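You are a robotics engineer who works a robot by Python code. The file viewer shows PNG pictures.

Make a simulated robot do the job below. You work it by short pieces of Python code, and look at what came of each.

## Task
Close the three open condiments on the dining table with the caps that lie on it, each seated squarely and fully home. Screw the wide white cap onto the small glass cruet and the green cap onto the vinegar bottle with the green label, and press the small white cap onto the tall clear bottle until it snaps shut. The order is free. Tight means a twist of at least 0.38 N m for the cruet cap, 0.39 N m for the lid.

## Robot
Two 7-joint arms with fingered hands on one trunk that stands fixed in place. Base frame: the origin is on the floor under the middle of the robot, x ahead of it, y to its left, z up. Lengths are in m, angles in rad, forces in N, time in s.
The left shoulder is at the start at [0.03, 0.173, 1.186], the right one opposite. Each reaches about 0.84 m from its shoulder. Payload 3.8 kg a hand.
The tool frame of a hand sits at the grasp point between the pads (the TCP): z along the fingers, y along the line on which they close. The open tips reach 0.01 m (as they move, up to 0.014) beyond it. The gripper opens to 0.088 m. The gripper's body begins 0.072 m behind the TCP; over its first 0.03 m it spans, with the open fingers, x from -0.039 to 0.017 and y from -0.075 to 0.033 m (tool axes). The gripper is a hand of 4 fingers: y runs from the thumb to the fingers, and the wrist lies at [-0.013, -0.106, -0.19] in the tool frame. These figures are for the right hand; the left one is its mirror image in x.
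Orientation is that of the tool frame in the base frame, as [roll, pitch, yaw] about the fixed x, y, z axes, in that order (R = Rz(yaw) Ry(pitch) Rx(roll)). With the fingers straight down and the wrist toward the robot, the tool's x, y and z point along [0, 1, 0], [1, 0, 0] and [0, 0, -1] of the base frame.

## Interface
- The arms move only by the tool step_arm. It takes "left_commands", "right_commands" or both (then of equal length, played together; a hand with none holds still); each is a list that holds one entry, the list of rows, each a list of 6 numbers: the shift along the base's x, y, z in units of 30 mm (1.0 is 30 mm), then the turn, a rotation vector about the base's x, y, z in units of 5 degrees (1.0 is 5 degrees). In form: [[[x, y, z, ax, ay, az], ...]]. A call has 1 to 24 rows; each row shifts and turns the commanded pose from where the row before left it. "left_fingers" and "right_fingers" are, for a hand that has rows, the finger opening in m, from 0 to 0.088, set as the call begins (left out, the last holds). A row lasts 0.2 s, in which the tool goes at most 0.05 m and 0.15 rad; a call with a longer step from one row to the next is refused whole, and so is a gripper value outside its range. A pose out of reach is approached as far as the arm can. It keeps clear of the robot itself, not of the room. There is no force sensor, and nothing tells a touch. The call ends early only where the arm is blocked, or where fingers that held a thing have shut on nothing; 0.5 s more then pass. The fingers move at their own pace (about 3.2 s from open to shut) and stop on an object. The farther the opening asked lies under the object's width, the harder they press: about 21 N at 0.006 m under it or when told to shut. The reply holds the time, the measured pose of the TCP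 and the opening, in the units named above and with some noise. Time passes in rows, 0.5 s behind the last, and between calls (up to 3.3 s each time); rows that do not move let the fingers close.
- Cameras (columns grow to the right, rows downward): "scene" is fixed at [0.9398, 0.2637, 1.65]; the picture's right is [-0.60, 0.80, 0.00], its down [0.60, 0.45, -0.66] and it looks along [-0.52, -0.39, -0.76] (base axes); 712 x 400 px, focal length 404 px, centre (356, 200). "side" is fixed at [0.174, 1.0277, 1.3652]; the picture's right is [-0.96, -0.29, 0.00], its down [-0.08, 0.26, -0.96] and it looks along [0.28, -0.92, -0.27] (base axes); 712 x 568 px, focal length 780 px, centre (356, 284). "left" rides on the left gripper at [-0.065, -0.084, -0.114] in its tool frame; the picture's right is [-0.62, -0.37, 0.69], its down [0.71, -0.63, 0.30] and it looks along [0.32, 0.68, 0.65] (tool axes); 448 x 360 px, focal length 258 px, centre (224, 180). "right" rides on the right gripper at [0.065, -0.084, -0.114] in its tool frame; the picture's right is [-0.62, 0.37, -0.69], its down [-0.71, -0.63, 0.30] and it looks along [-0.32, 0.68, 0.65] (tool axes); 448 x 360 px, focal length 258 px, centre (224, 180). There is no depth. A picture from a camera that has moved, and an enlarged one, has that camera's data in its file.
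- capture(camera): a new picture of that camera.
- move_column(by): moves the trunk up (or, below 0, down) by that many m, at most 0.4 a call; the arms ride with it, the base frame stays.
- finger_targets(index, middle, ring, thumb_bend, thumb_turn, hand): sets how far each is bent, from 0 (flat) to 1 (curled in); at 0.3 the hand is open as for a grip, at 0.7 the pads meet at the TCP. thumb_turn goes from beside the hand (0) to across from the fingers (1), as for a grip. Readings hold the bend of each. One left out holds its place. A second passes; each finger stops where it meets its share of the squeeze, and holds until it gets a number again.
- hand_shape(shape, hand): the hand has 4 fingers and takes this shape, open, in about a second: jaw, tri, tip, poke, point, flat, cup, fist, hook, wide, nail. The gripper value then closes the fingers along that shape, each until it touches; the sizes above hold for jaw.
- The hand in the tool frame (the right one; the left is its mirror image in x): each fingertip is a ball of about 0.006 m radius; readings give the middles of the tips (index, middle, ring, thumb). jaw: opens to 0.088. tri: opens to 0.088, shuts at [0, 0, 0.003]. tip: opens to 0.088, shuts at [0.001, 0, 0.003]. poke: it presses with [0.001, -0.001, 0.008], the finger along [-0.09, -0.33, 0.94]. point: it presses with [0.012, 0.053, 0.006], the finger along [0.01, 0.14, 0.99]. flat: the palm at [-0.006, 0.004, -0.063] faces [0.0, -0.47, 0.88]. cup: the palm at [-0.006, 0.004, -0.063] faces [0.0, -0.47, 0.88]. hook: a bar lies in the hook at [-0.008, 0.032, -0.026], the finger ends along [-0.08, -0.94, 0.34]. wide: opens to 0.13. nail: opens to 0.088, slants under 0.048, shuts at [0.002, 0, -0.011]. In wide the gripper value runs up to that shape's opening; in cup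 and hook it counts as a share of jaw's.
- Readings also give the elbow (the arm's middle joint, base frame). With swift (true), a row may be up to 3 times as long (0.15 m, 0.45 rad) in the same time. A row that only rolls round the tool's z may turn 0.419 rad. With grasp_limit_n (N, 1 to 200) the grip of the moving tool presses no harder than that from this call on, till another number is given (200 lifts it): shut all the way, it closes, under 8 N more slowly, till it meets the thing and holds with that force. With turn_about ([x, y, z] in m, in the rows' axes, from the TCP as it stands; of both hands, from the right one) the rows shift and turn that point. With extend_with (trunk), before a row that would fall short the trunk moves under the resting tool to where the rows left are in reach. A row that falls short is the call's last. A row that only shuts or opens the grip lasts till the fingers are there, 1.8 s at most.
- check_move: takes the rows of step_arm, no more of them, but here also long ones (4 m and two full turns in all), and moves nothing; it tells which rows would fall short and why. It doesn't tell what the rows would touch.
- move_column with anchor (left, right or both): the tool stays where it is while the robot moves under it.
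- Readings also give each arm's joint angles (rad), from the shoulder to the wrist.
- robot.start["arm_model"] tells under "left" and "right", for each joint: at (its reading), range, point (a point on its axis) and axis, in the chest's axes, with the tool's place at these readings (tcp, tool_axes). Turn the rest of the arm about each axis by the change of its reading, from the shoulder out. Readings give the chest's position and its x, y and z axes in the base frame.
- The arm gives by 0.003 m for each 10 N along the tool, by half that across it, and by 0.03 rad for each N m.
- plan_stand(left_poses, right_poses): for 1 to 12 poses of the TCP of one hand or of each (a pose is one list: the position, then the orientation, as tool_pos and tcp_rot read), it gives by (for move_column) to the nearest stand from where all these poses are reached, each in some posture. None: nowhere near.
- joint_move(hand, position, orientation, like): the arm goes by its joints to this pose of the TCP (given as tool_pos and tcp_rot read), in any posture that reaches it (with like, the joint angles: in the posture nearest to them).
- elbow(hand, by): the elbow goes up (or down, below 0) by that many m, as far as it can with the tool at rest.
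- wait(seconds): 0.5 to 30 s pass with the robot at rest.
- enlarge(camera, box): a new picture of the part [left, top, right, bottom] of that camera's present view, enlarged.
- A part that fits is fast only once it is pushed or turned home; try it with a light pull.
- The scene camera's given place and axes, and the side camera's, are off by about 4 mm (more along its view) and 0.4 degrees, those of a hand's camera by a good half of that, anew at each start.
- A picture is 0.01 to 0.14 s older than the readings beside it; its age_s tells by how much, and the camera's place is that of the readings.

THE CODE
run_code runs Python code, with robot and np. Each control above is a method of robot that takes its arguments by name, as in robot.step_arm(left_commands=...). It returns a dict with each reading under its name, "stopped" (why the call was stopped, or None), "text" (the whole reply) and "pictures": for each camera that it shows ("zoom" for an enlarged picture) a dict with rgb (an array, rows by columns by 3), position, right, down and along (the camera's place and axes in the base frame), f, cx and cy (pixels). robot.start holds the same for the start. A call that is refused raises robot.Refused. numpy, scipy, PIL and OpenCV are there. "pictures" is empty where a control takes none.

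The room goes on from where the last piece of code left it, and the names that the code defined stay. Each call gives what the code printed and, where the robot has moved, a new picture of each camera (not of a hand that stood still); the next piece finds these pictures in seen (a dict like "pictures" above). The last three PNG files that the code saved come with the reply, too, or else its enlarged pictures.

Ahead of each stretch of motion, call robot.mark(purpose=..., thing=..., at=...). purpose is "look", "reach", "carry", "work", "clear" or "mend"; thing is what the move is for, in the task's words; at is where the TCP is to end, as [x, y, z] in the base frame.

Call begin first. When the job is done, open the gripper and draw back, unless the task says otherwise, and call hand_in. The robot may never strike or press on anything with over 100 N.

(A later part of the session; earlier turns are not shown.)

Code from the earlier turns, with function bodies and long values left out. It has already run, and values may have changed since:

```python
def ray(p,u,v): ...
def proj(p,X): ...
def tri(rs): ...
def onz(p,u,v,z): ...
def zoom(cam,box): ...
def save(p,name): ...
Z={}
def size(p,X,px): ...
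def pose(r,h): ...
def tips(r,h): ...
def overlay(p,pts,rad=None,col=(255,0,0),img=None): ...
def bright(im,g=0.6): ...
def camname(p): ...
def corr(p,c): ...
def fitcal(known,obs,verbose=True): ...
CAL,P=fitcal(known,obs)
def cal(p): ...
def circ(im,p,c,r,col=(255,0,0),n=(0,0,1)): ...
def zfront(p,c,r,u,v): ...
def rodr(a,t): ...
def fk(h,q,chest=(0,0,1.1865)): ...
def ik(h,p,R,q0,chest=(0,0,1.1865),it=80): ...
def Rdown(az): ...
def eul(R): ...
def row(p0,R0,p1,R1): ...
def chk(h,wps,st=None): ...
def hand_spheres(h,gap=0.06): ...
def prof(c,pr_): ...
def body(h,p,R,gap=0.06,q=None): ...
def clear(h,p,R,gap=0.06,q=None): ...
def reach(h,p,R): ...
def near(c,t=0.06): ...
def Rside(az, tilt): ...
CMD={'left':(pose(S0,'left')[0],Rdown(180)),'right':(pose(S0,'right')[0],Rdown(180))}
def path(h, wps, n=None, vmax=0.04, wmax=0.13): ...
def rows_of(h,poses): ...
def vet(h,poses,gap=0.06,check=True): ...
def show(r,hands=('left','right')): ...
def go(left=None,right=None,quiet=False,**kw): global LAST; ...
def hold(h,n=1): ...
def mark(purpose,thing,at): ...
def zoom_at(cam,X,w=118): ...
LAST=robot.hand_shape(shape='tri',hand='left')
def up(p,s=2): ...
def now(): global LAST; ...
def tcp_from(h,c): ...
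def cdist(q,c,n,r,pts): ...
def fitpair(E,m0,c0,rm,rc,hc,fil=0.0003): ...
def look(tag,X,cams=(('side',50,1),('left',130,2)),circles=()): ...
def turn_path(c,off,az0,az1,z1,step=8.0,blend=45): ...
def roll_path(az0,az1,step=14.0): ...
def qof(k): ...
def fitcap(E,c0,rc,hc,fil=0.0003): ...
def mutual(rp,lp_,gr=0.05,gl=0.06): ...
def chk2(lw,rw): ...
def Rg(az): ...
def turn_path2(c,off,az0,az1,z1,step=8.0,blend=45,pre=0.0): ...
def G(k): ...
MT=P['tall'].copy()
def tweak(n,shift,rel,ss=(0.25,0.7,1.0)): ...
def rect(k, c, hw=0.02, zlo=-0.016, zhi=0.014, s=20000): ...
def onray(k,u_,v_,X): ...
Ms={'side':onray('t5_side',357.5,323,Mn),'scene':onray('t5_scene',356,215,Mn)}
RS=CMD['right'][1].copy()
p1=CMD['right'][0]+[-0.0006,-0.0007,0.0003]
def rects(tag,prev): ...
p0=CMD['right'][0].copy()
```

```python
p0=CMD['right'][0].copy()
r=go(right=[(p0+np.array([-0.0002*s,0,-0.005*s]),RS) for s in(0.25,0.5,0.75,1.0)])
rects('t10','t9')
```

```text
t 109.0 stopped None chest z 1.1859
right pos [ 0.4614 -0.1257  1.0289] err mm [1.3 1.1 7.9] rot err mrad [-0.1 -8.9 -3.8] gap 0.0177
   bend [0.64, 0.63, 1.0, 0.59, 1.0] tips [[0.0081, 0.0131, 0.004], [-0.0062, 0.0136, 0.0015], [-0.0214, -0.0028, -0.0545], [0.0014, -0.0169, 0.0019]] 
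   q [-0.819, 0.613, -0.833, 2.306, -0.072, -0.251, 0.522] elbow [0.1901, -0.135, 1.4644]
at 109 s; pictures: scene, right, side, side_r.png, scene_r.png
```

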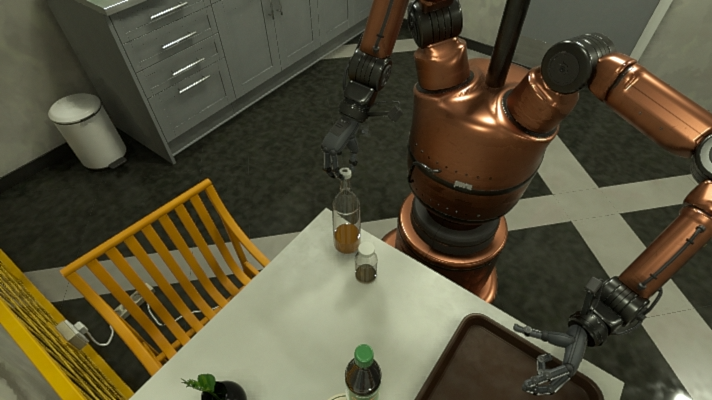

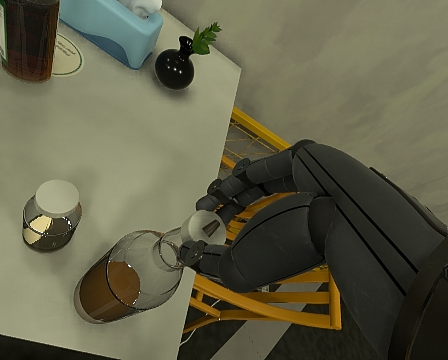

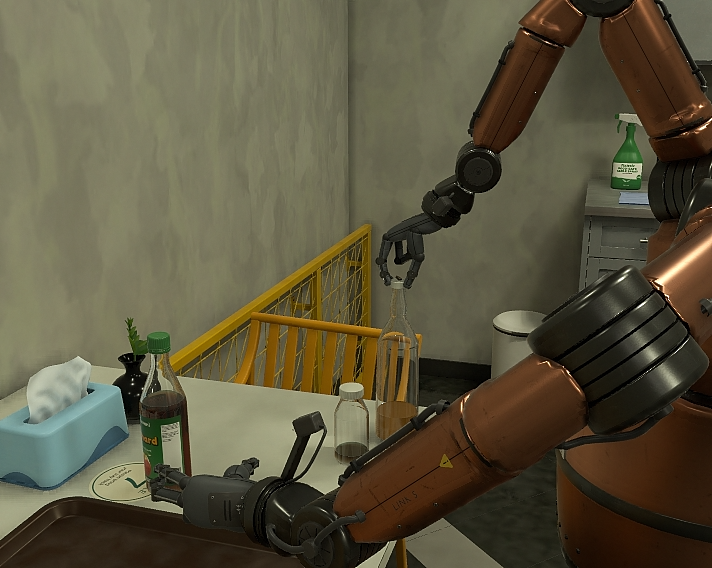

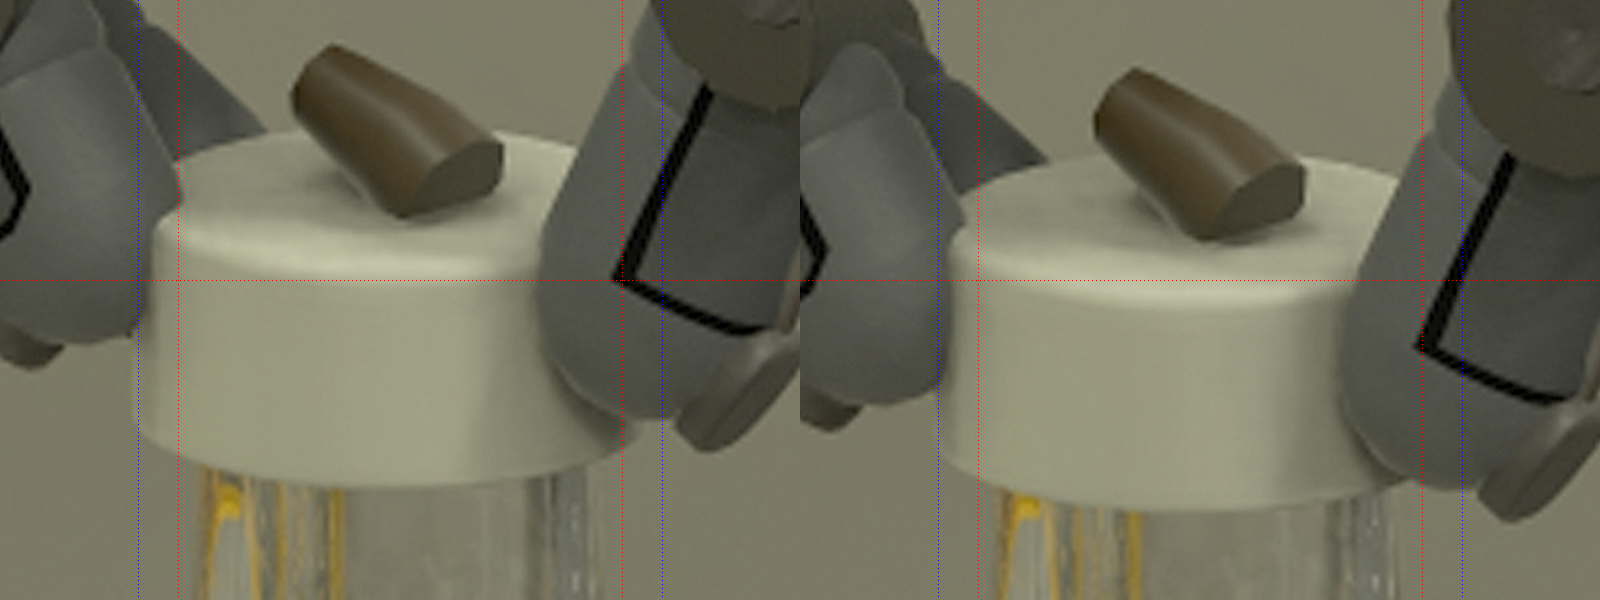

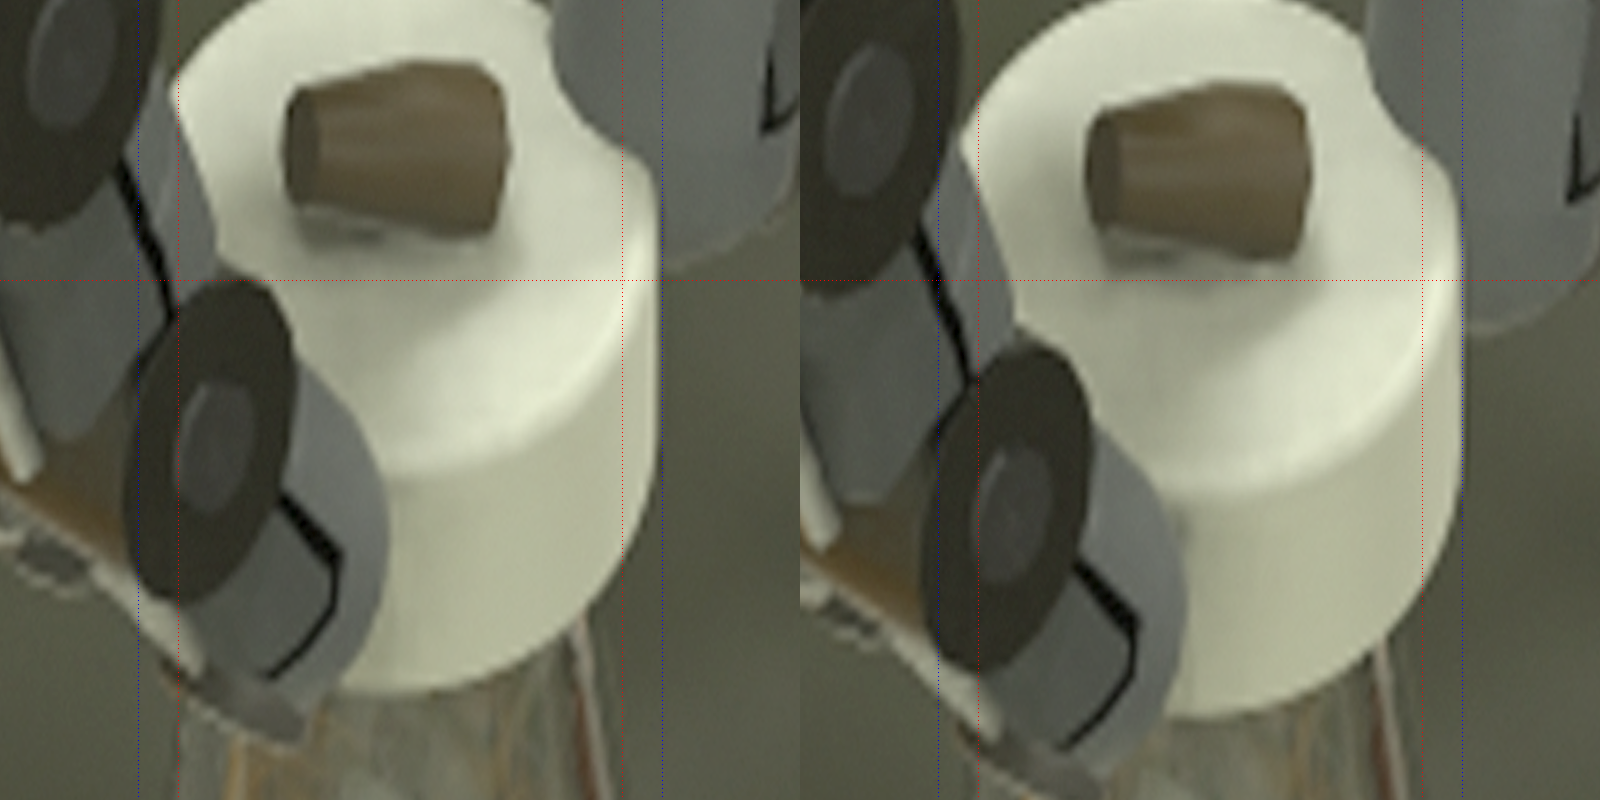

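```python
Z['t10_base']=zoom_at('side',MT-[0,0,0.07],100)
p0=CMD['right'][0].copy()
mark('work','small white cap',p0+[0.0005,0,0.009])
r=go(right=[(p0+np.array([0.0005*s,0,0.009*s]),RS) for s in(0.25,0.5,0.7,0.87,1.0)])
rects('t11','t10')
Z['t11_base']=zoom_at('side',MT-[0,0,0.07],100)
save(np.hstack([bright(Z['t10_base']['rgb'])[:,150:560],bright(Z['t11_base']['rgb'])[:,150:560]]),'a.png')
```

```text
t 110.3 stopped None chest z 1.1858
right pos [ 0.461  -0.1253  1.0324] err mm [0.4 1.5 2.4] rot err mrad [-3.1 -0.8 -0.3] gap 0.0168
   bend [0.63, 0.62, 1.0, 0.59, 1.0] tips [[0.0071, 0.0122, 0.0029], [-0.0085, 0.015, 0.0027], [-0.0214, -0.0028, -0.0545], [0.0006, -0.0158, 0.0023]] 
   q [-0.836, 0.6, -0.848, 2.304, -0.068, -0.227, 0.513] elbow [0.1845, -0.1371, 1.4691]
at 110 s; pictures: scene, right, side, side_r.png, scene_r.png, a.png
```

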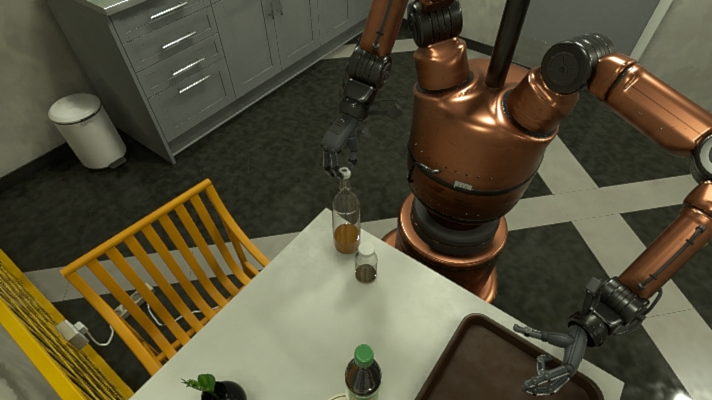

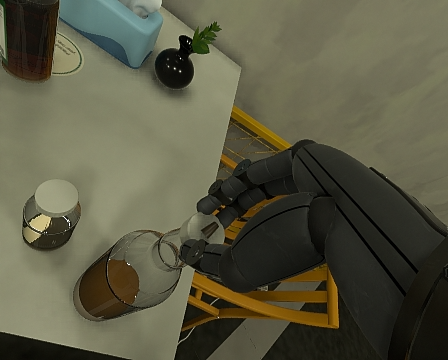

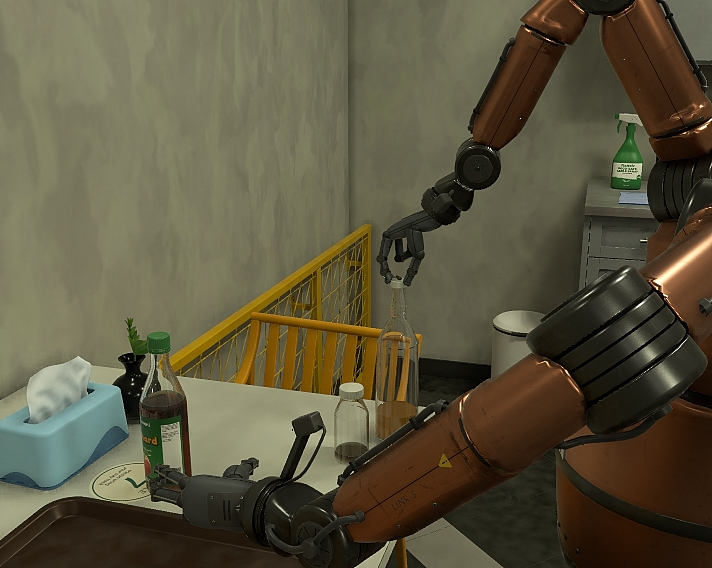

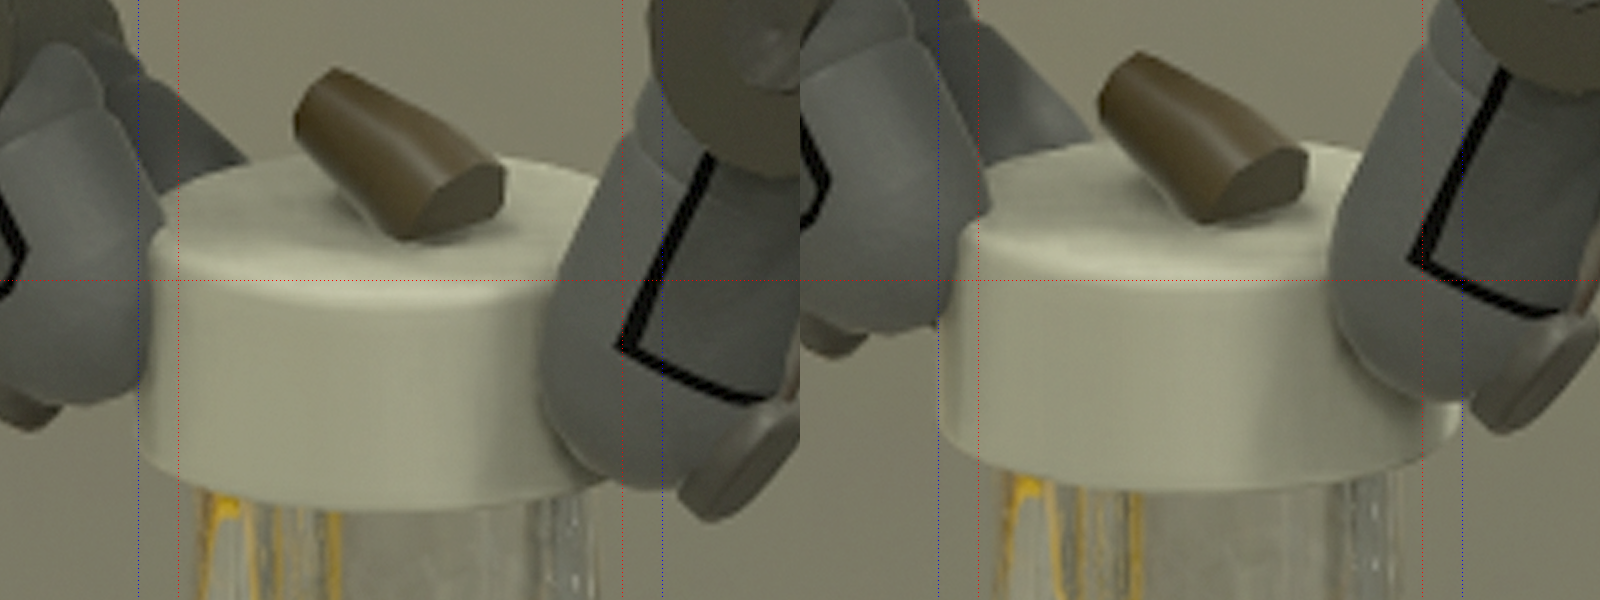

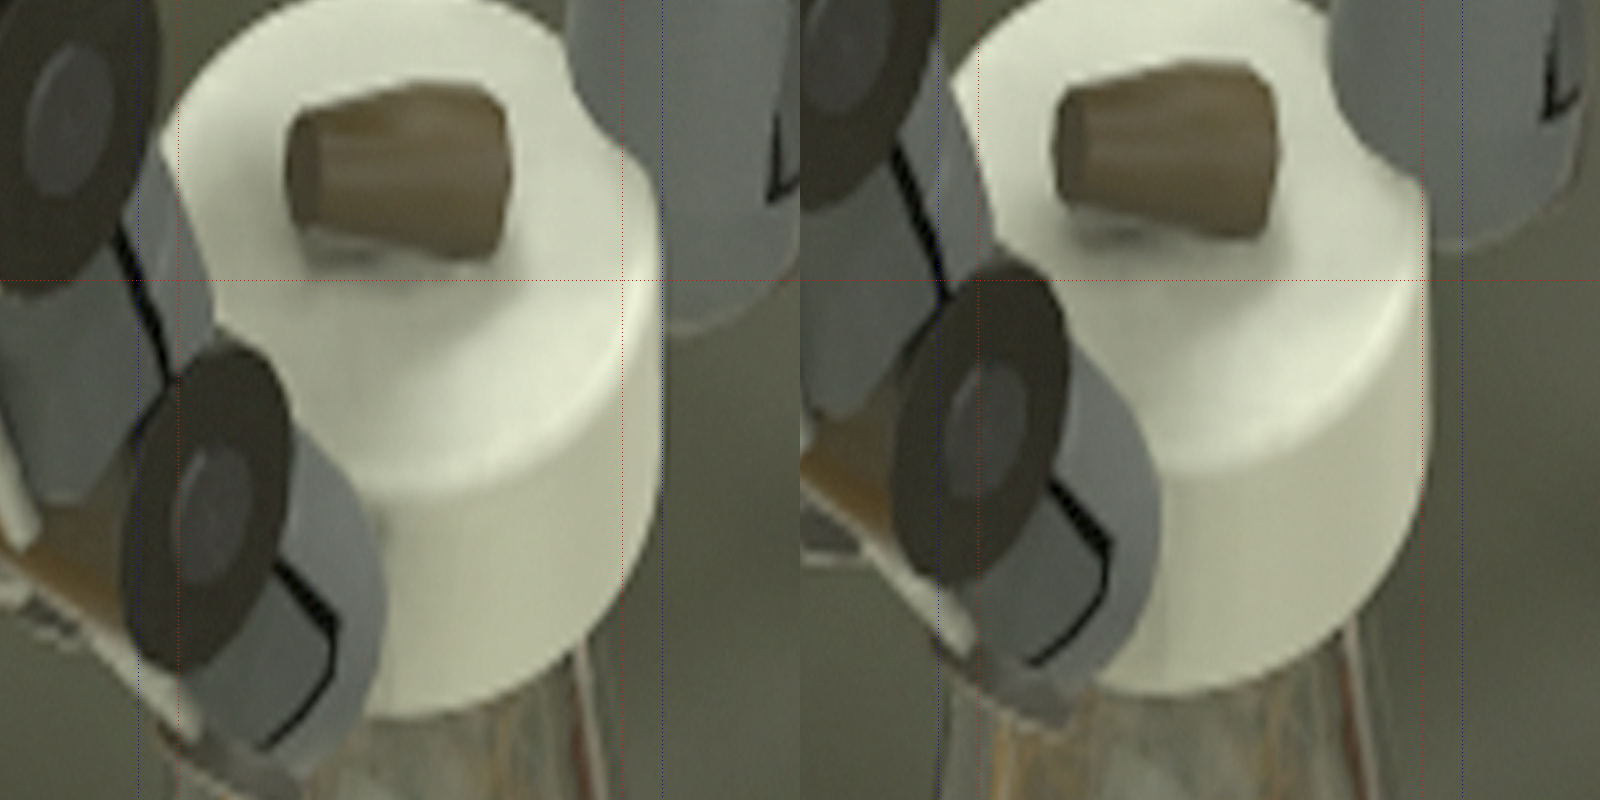

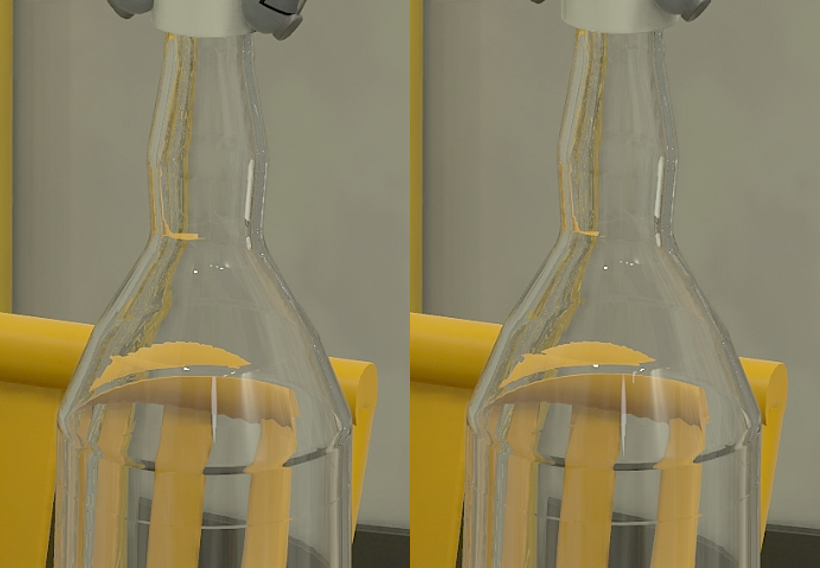

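```python
p0=CMD['right'][0].copy()
mark('work','small white cap',p0+[-0.0008,0,-0.013])
r=go(right=[(p0+np.array([-0.0008*s,0,-0.013*s]),RS) for s in(0.15,0.35,0.55,0.72,0.87,1.0)])
rects('t12','t10')
```

```text
t 111.8 stopped None chest z 1.1856
right pos [ 0.4635 -0.1246  1.0278] err mm [ 3.7  2.2 10.8] rot err mrad [ -1.1 -12.6  -0.6] gap 0.0179
   bend [0.63, 0.63, 1.0, 0.59, 1.0] tips [[0.0071, 0.0122, 0.0029], [-0.0083, 0.013, 0.0023], [-0.0214, -0.0028, -0.0545], [0.0011, -0.0174, 0.0027]] 
   q [-0.813, 0.613, -0.827, 2.306, -0.07, -0.258, 0.518] elbow [0.1918, -0.1343, 1.4641]
at 112 s; pictures: scene, right, side, side_r.png, scene_r.png
```

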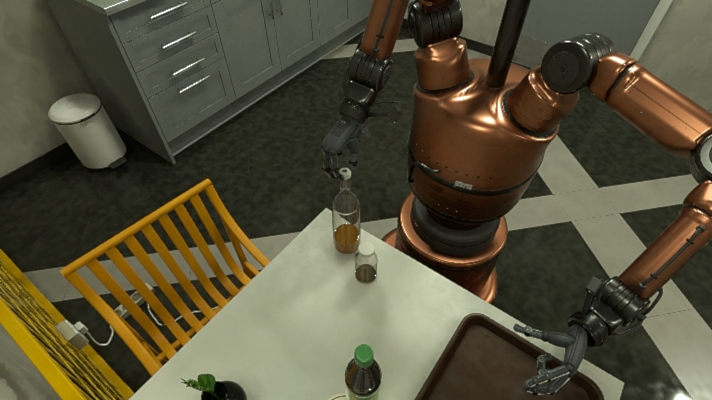

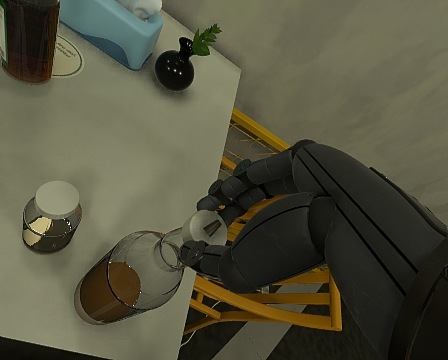

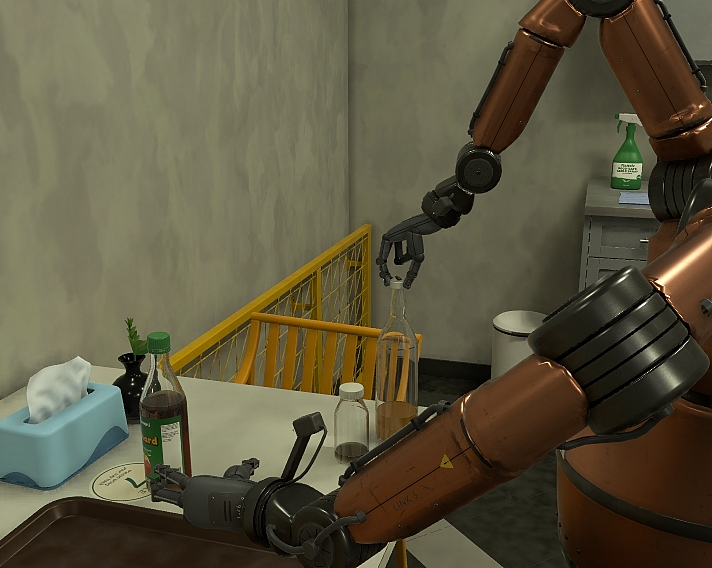

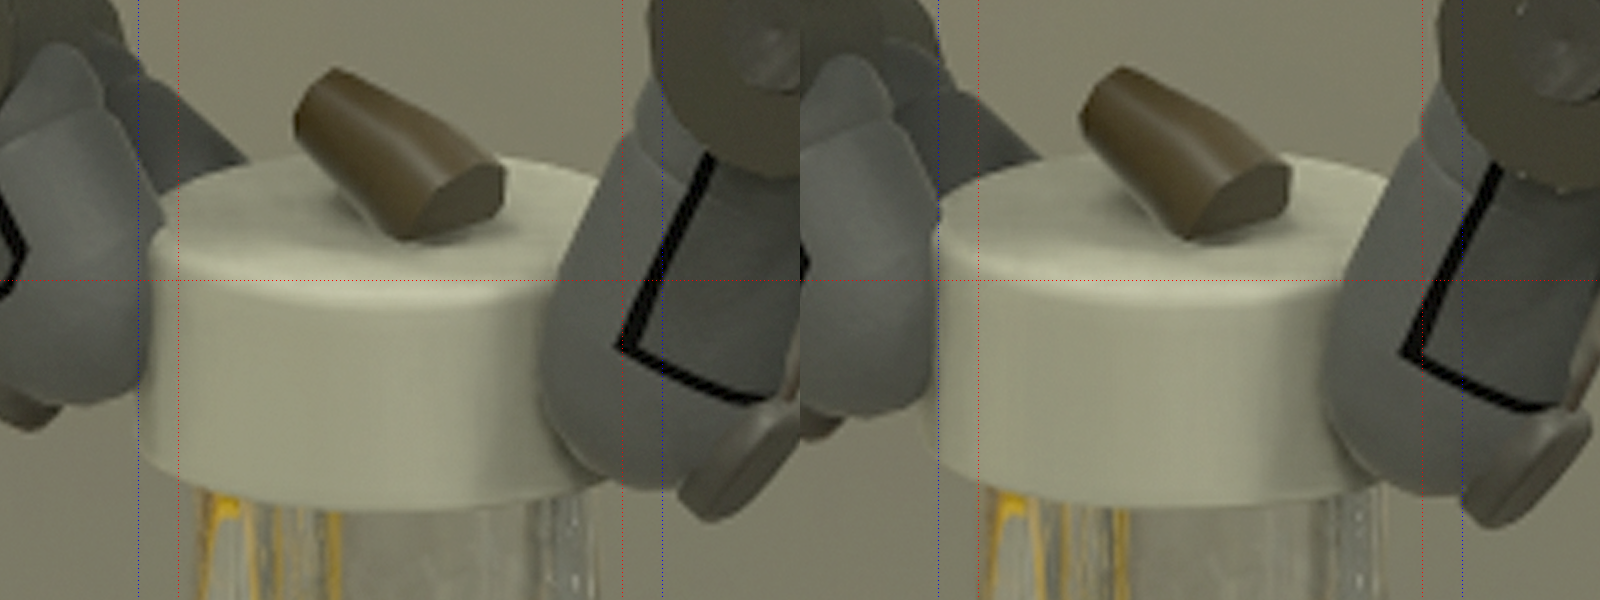

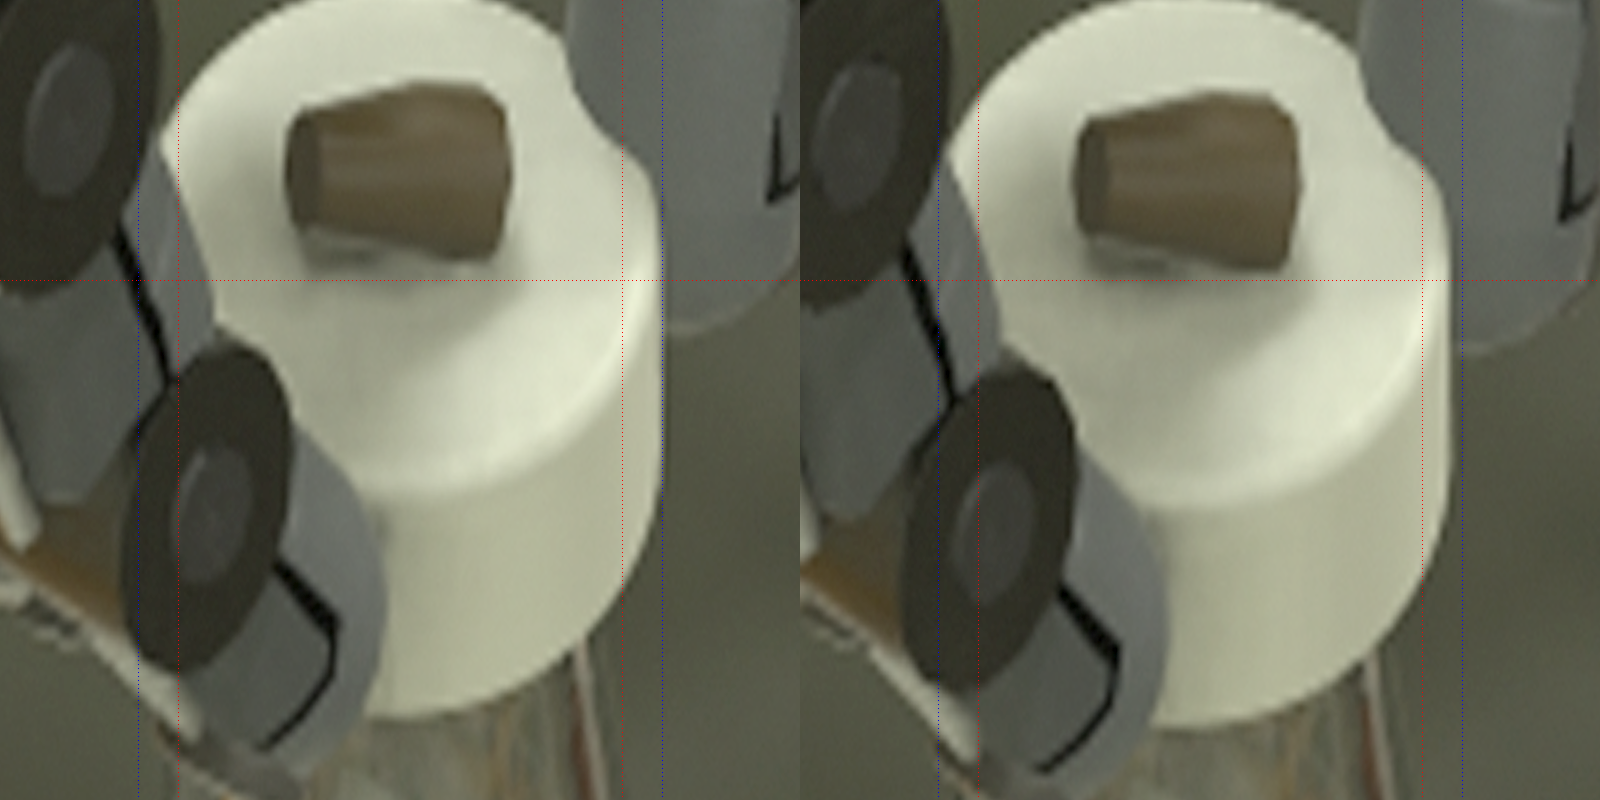

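```python
p0=CMD['right'][0].copy();pe=np.array([0.49,-0.20,1.14])
mark('clear','small white cap',pe)
r=go(right=[(p0+np.array([0.0008*s,0.0003*s,0.0065*s]),RS) for s in(0.5,1.0)],quiet=True)
r=go(right=hold('right'),right_fingers=0.05)
p0=CMD['right'][0].copy()
if LAST['right_finger_gap']>0.04:
    r=go(right=path('right',[(p0+[0,-0.002,0.03],RS),(p0+[0.002,-0.008,0.06],RS),(pe,Rdown(178))],vmax=0.022),right_fingers=0.088)
for k,c in(('tall',MT),('cru',P['cru']),('vin',P['vin'])): Z['f_'+k]=zoom_at('side',c-[0,0,0.008],60);Z['fs_'+k]=zoom_at('scene',c-[0,0,0.008],70)
save(np.vstack([np.hstack([bright(Z[t+k]['rgb'],0.8)[:,130:580] for k in('tall','cru','vin')]) for t in('f_','fs_')]),'a.png')
z=zoom('side',[110,250,450,520]);save(z,'b.png')
```

```text
t 113.7 stopped None chest z 1.1859
right pos [ 0.4606 -0.126   1.0264] err mm [0.  0.5 2.9] rot err mrad [-2.1 -1.  -1.3] gap 0.0498
   bend [0.47, 0.48, 0.96, 0.49, 1.0] tips [[0.0071, 0.0317, 0.0032], [-0.008, 0.0309, 0.0028], [-0.0207, -0.0055, -0.0468], [-0.0002, -0.032, 0.0026]] 
   q [-0.817, 0.616, -0.829, 2.306, -0.066, -0.248, 0.517] elbow [0.191, -0.1353, 1.4618]
t 115.8 stopped None chest z 1.1859
right pos [ 0.4919 -0.1984  1.1439] err mm [1.9 1.6 3.9] rot err mrad [ 4.   0.4 -1.9] gap 0.0876
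   bend [0.3, 0.3, 0.95, 0.33, 0.97] tips [[0.007, 0.0496, 0.0025], [-0.0079, 0.05, 0.0029], [-0.0207, -0.0055, -0.0468], [-0.0001, -0.0509, 0.0017]] 
   q [-0.862, 0.318, -0.948, 2.046, -0.237, 0.244, 0.159] elbow [0.1268, -0.2102, 1.4947]
at 116 s; pictures: scene, right, side, a.png, b.png
```

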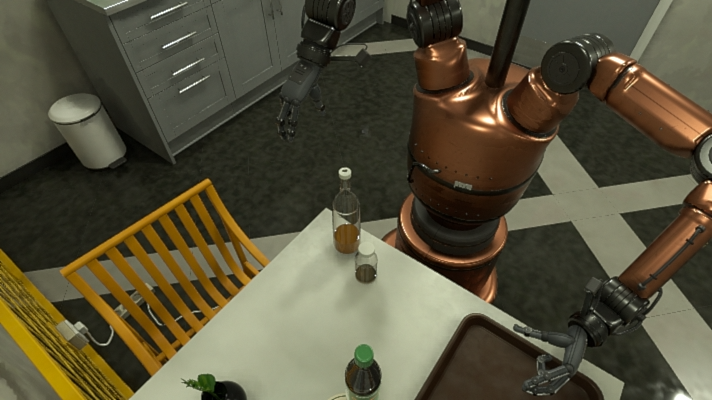

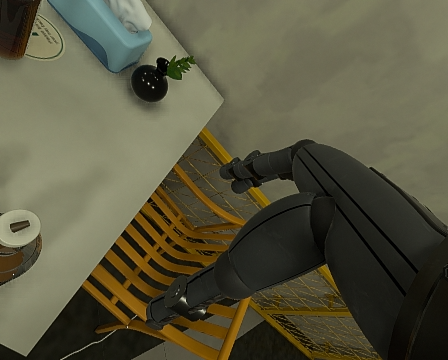

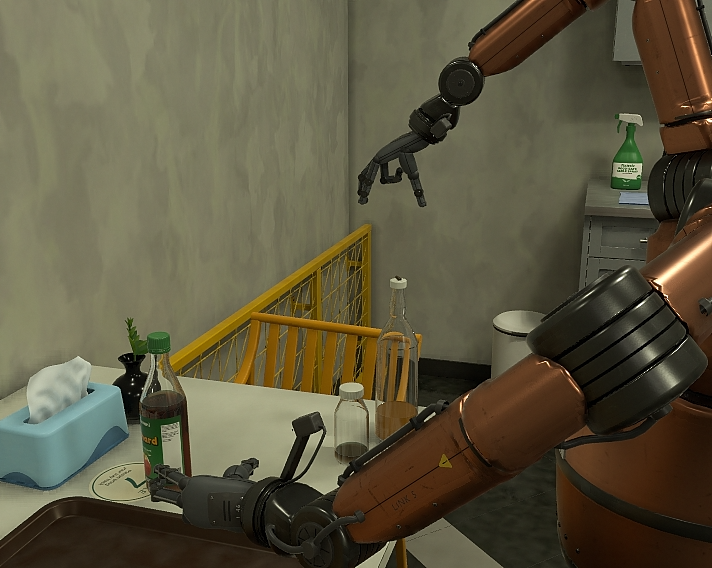

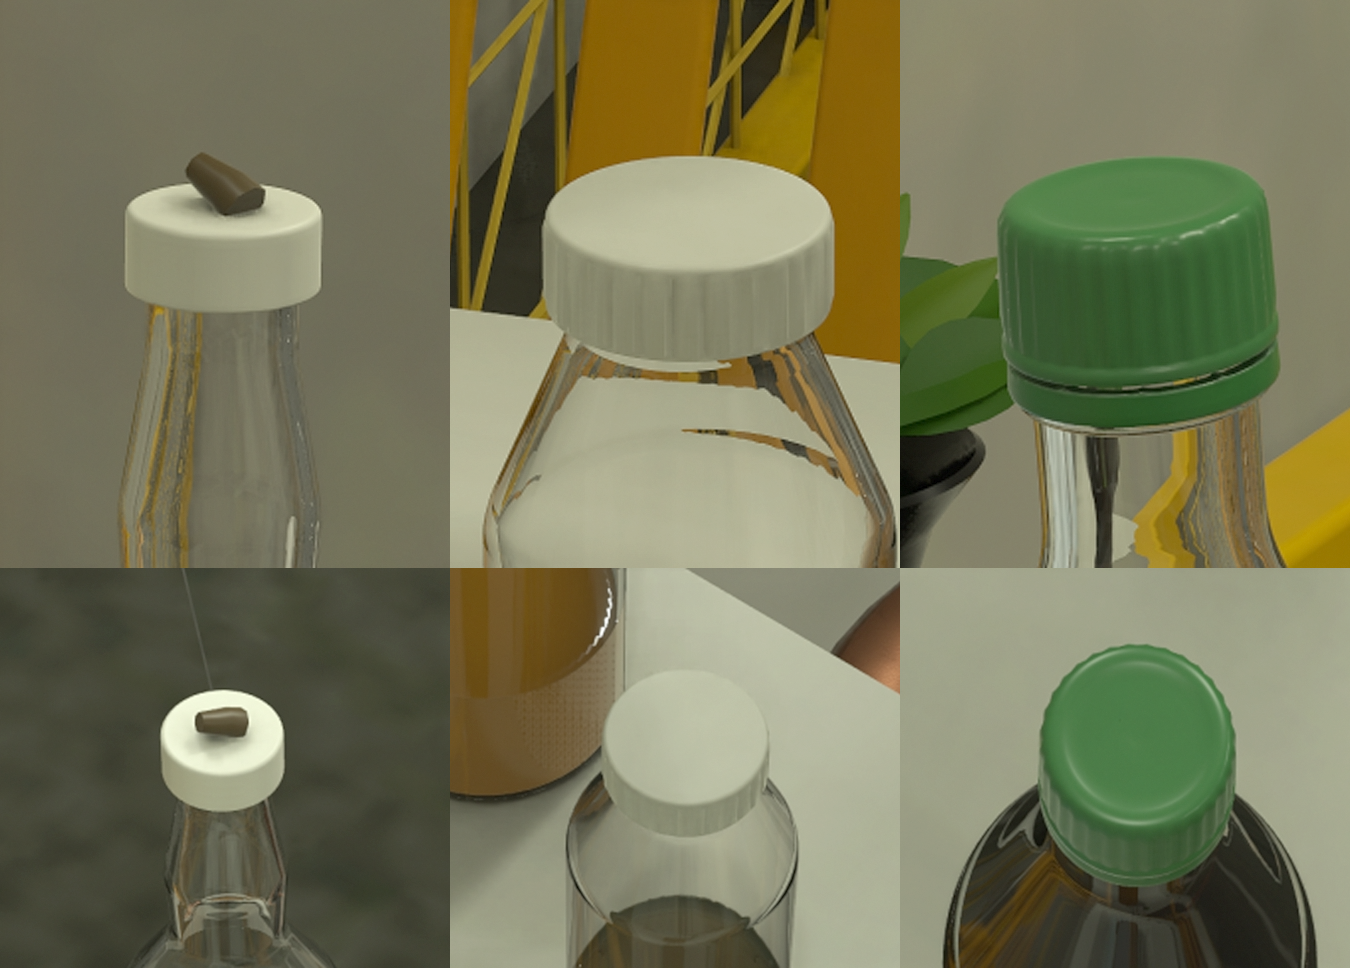

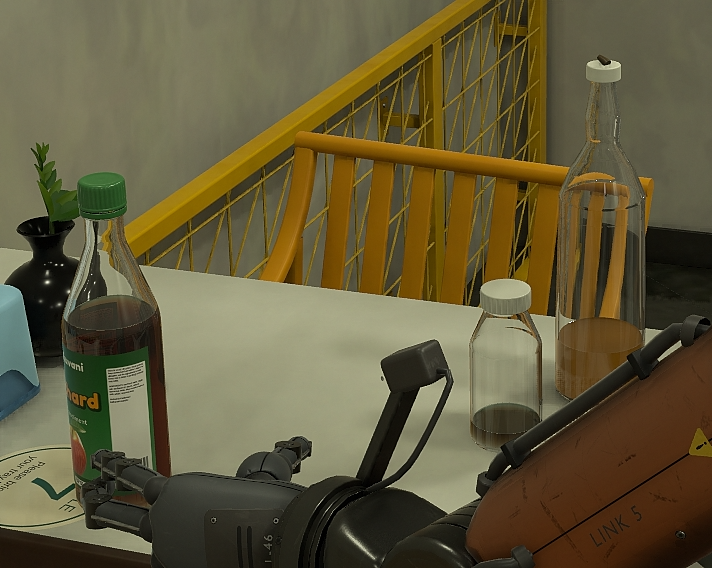

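Request:
hand_in()

```text
Handed in.
```

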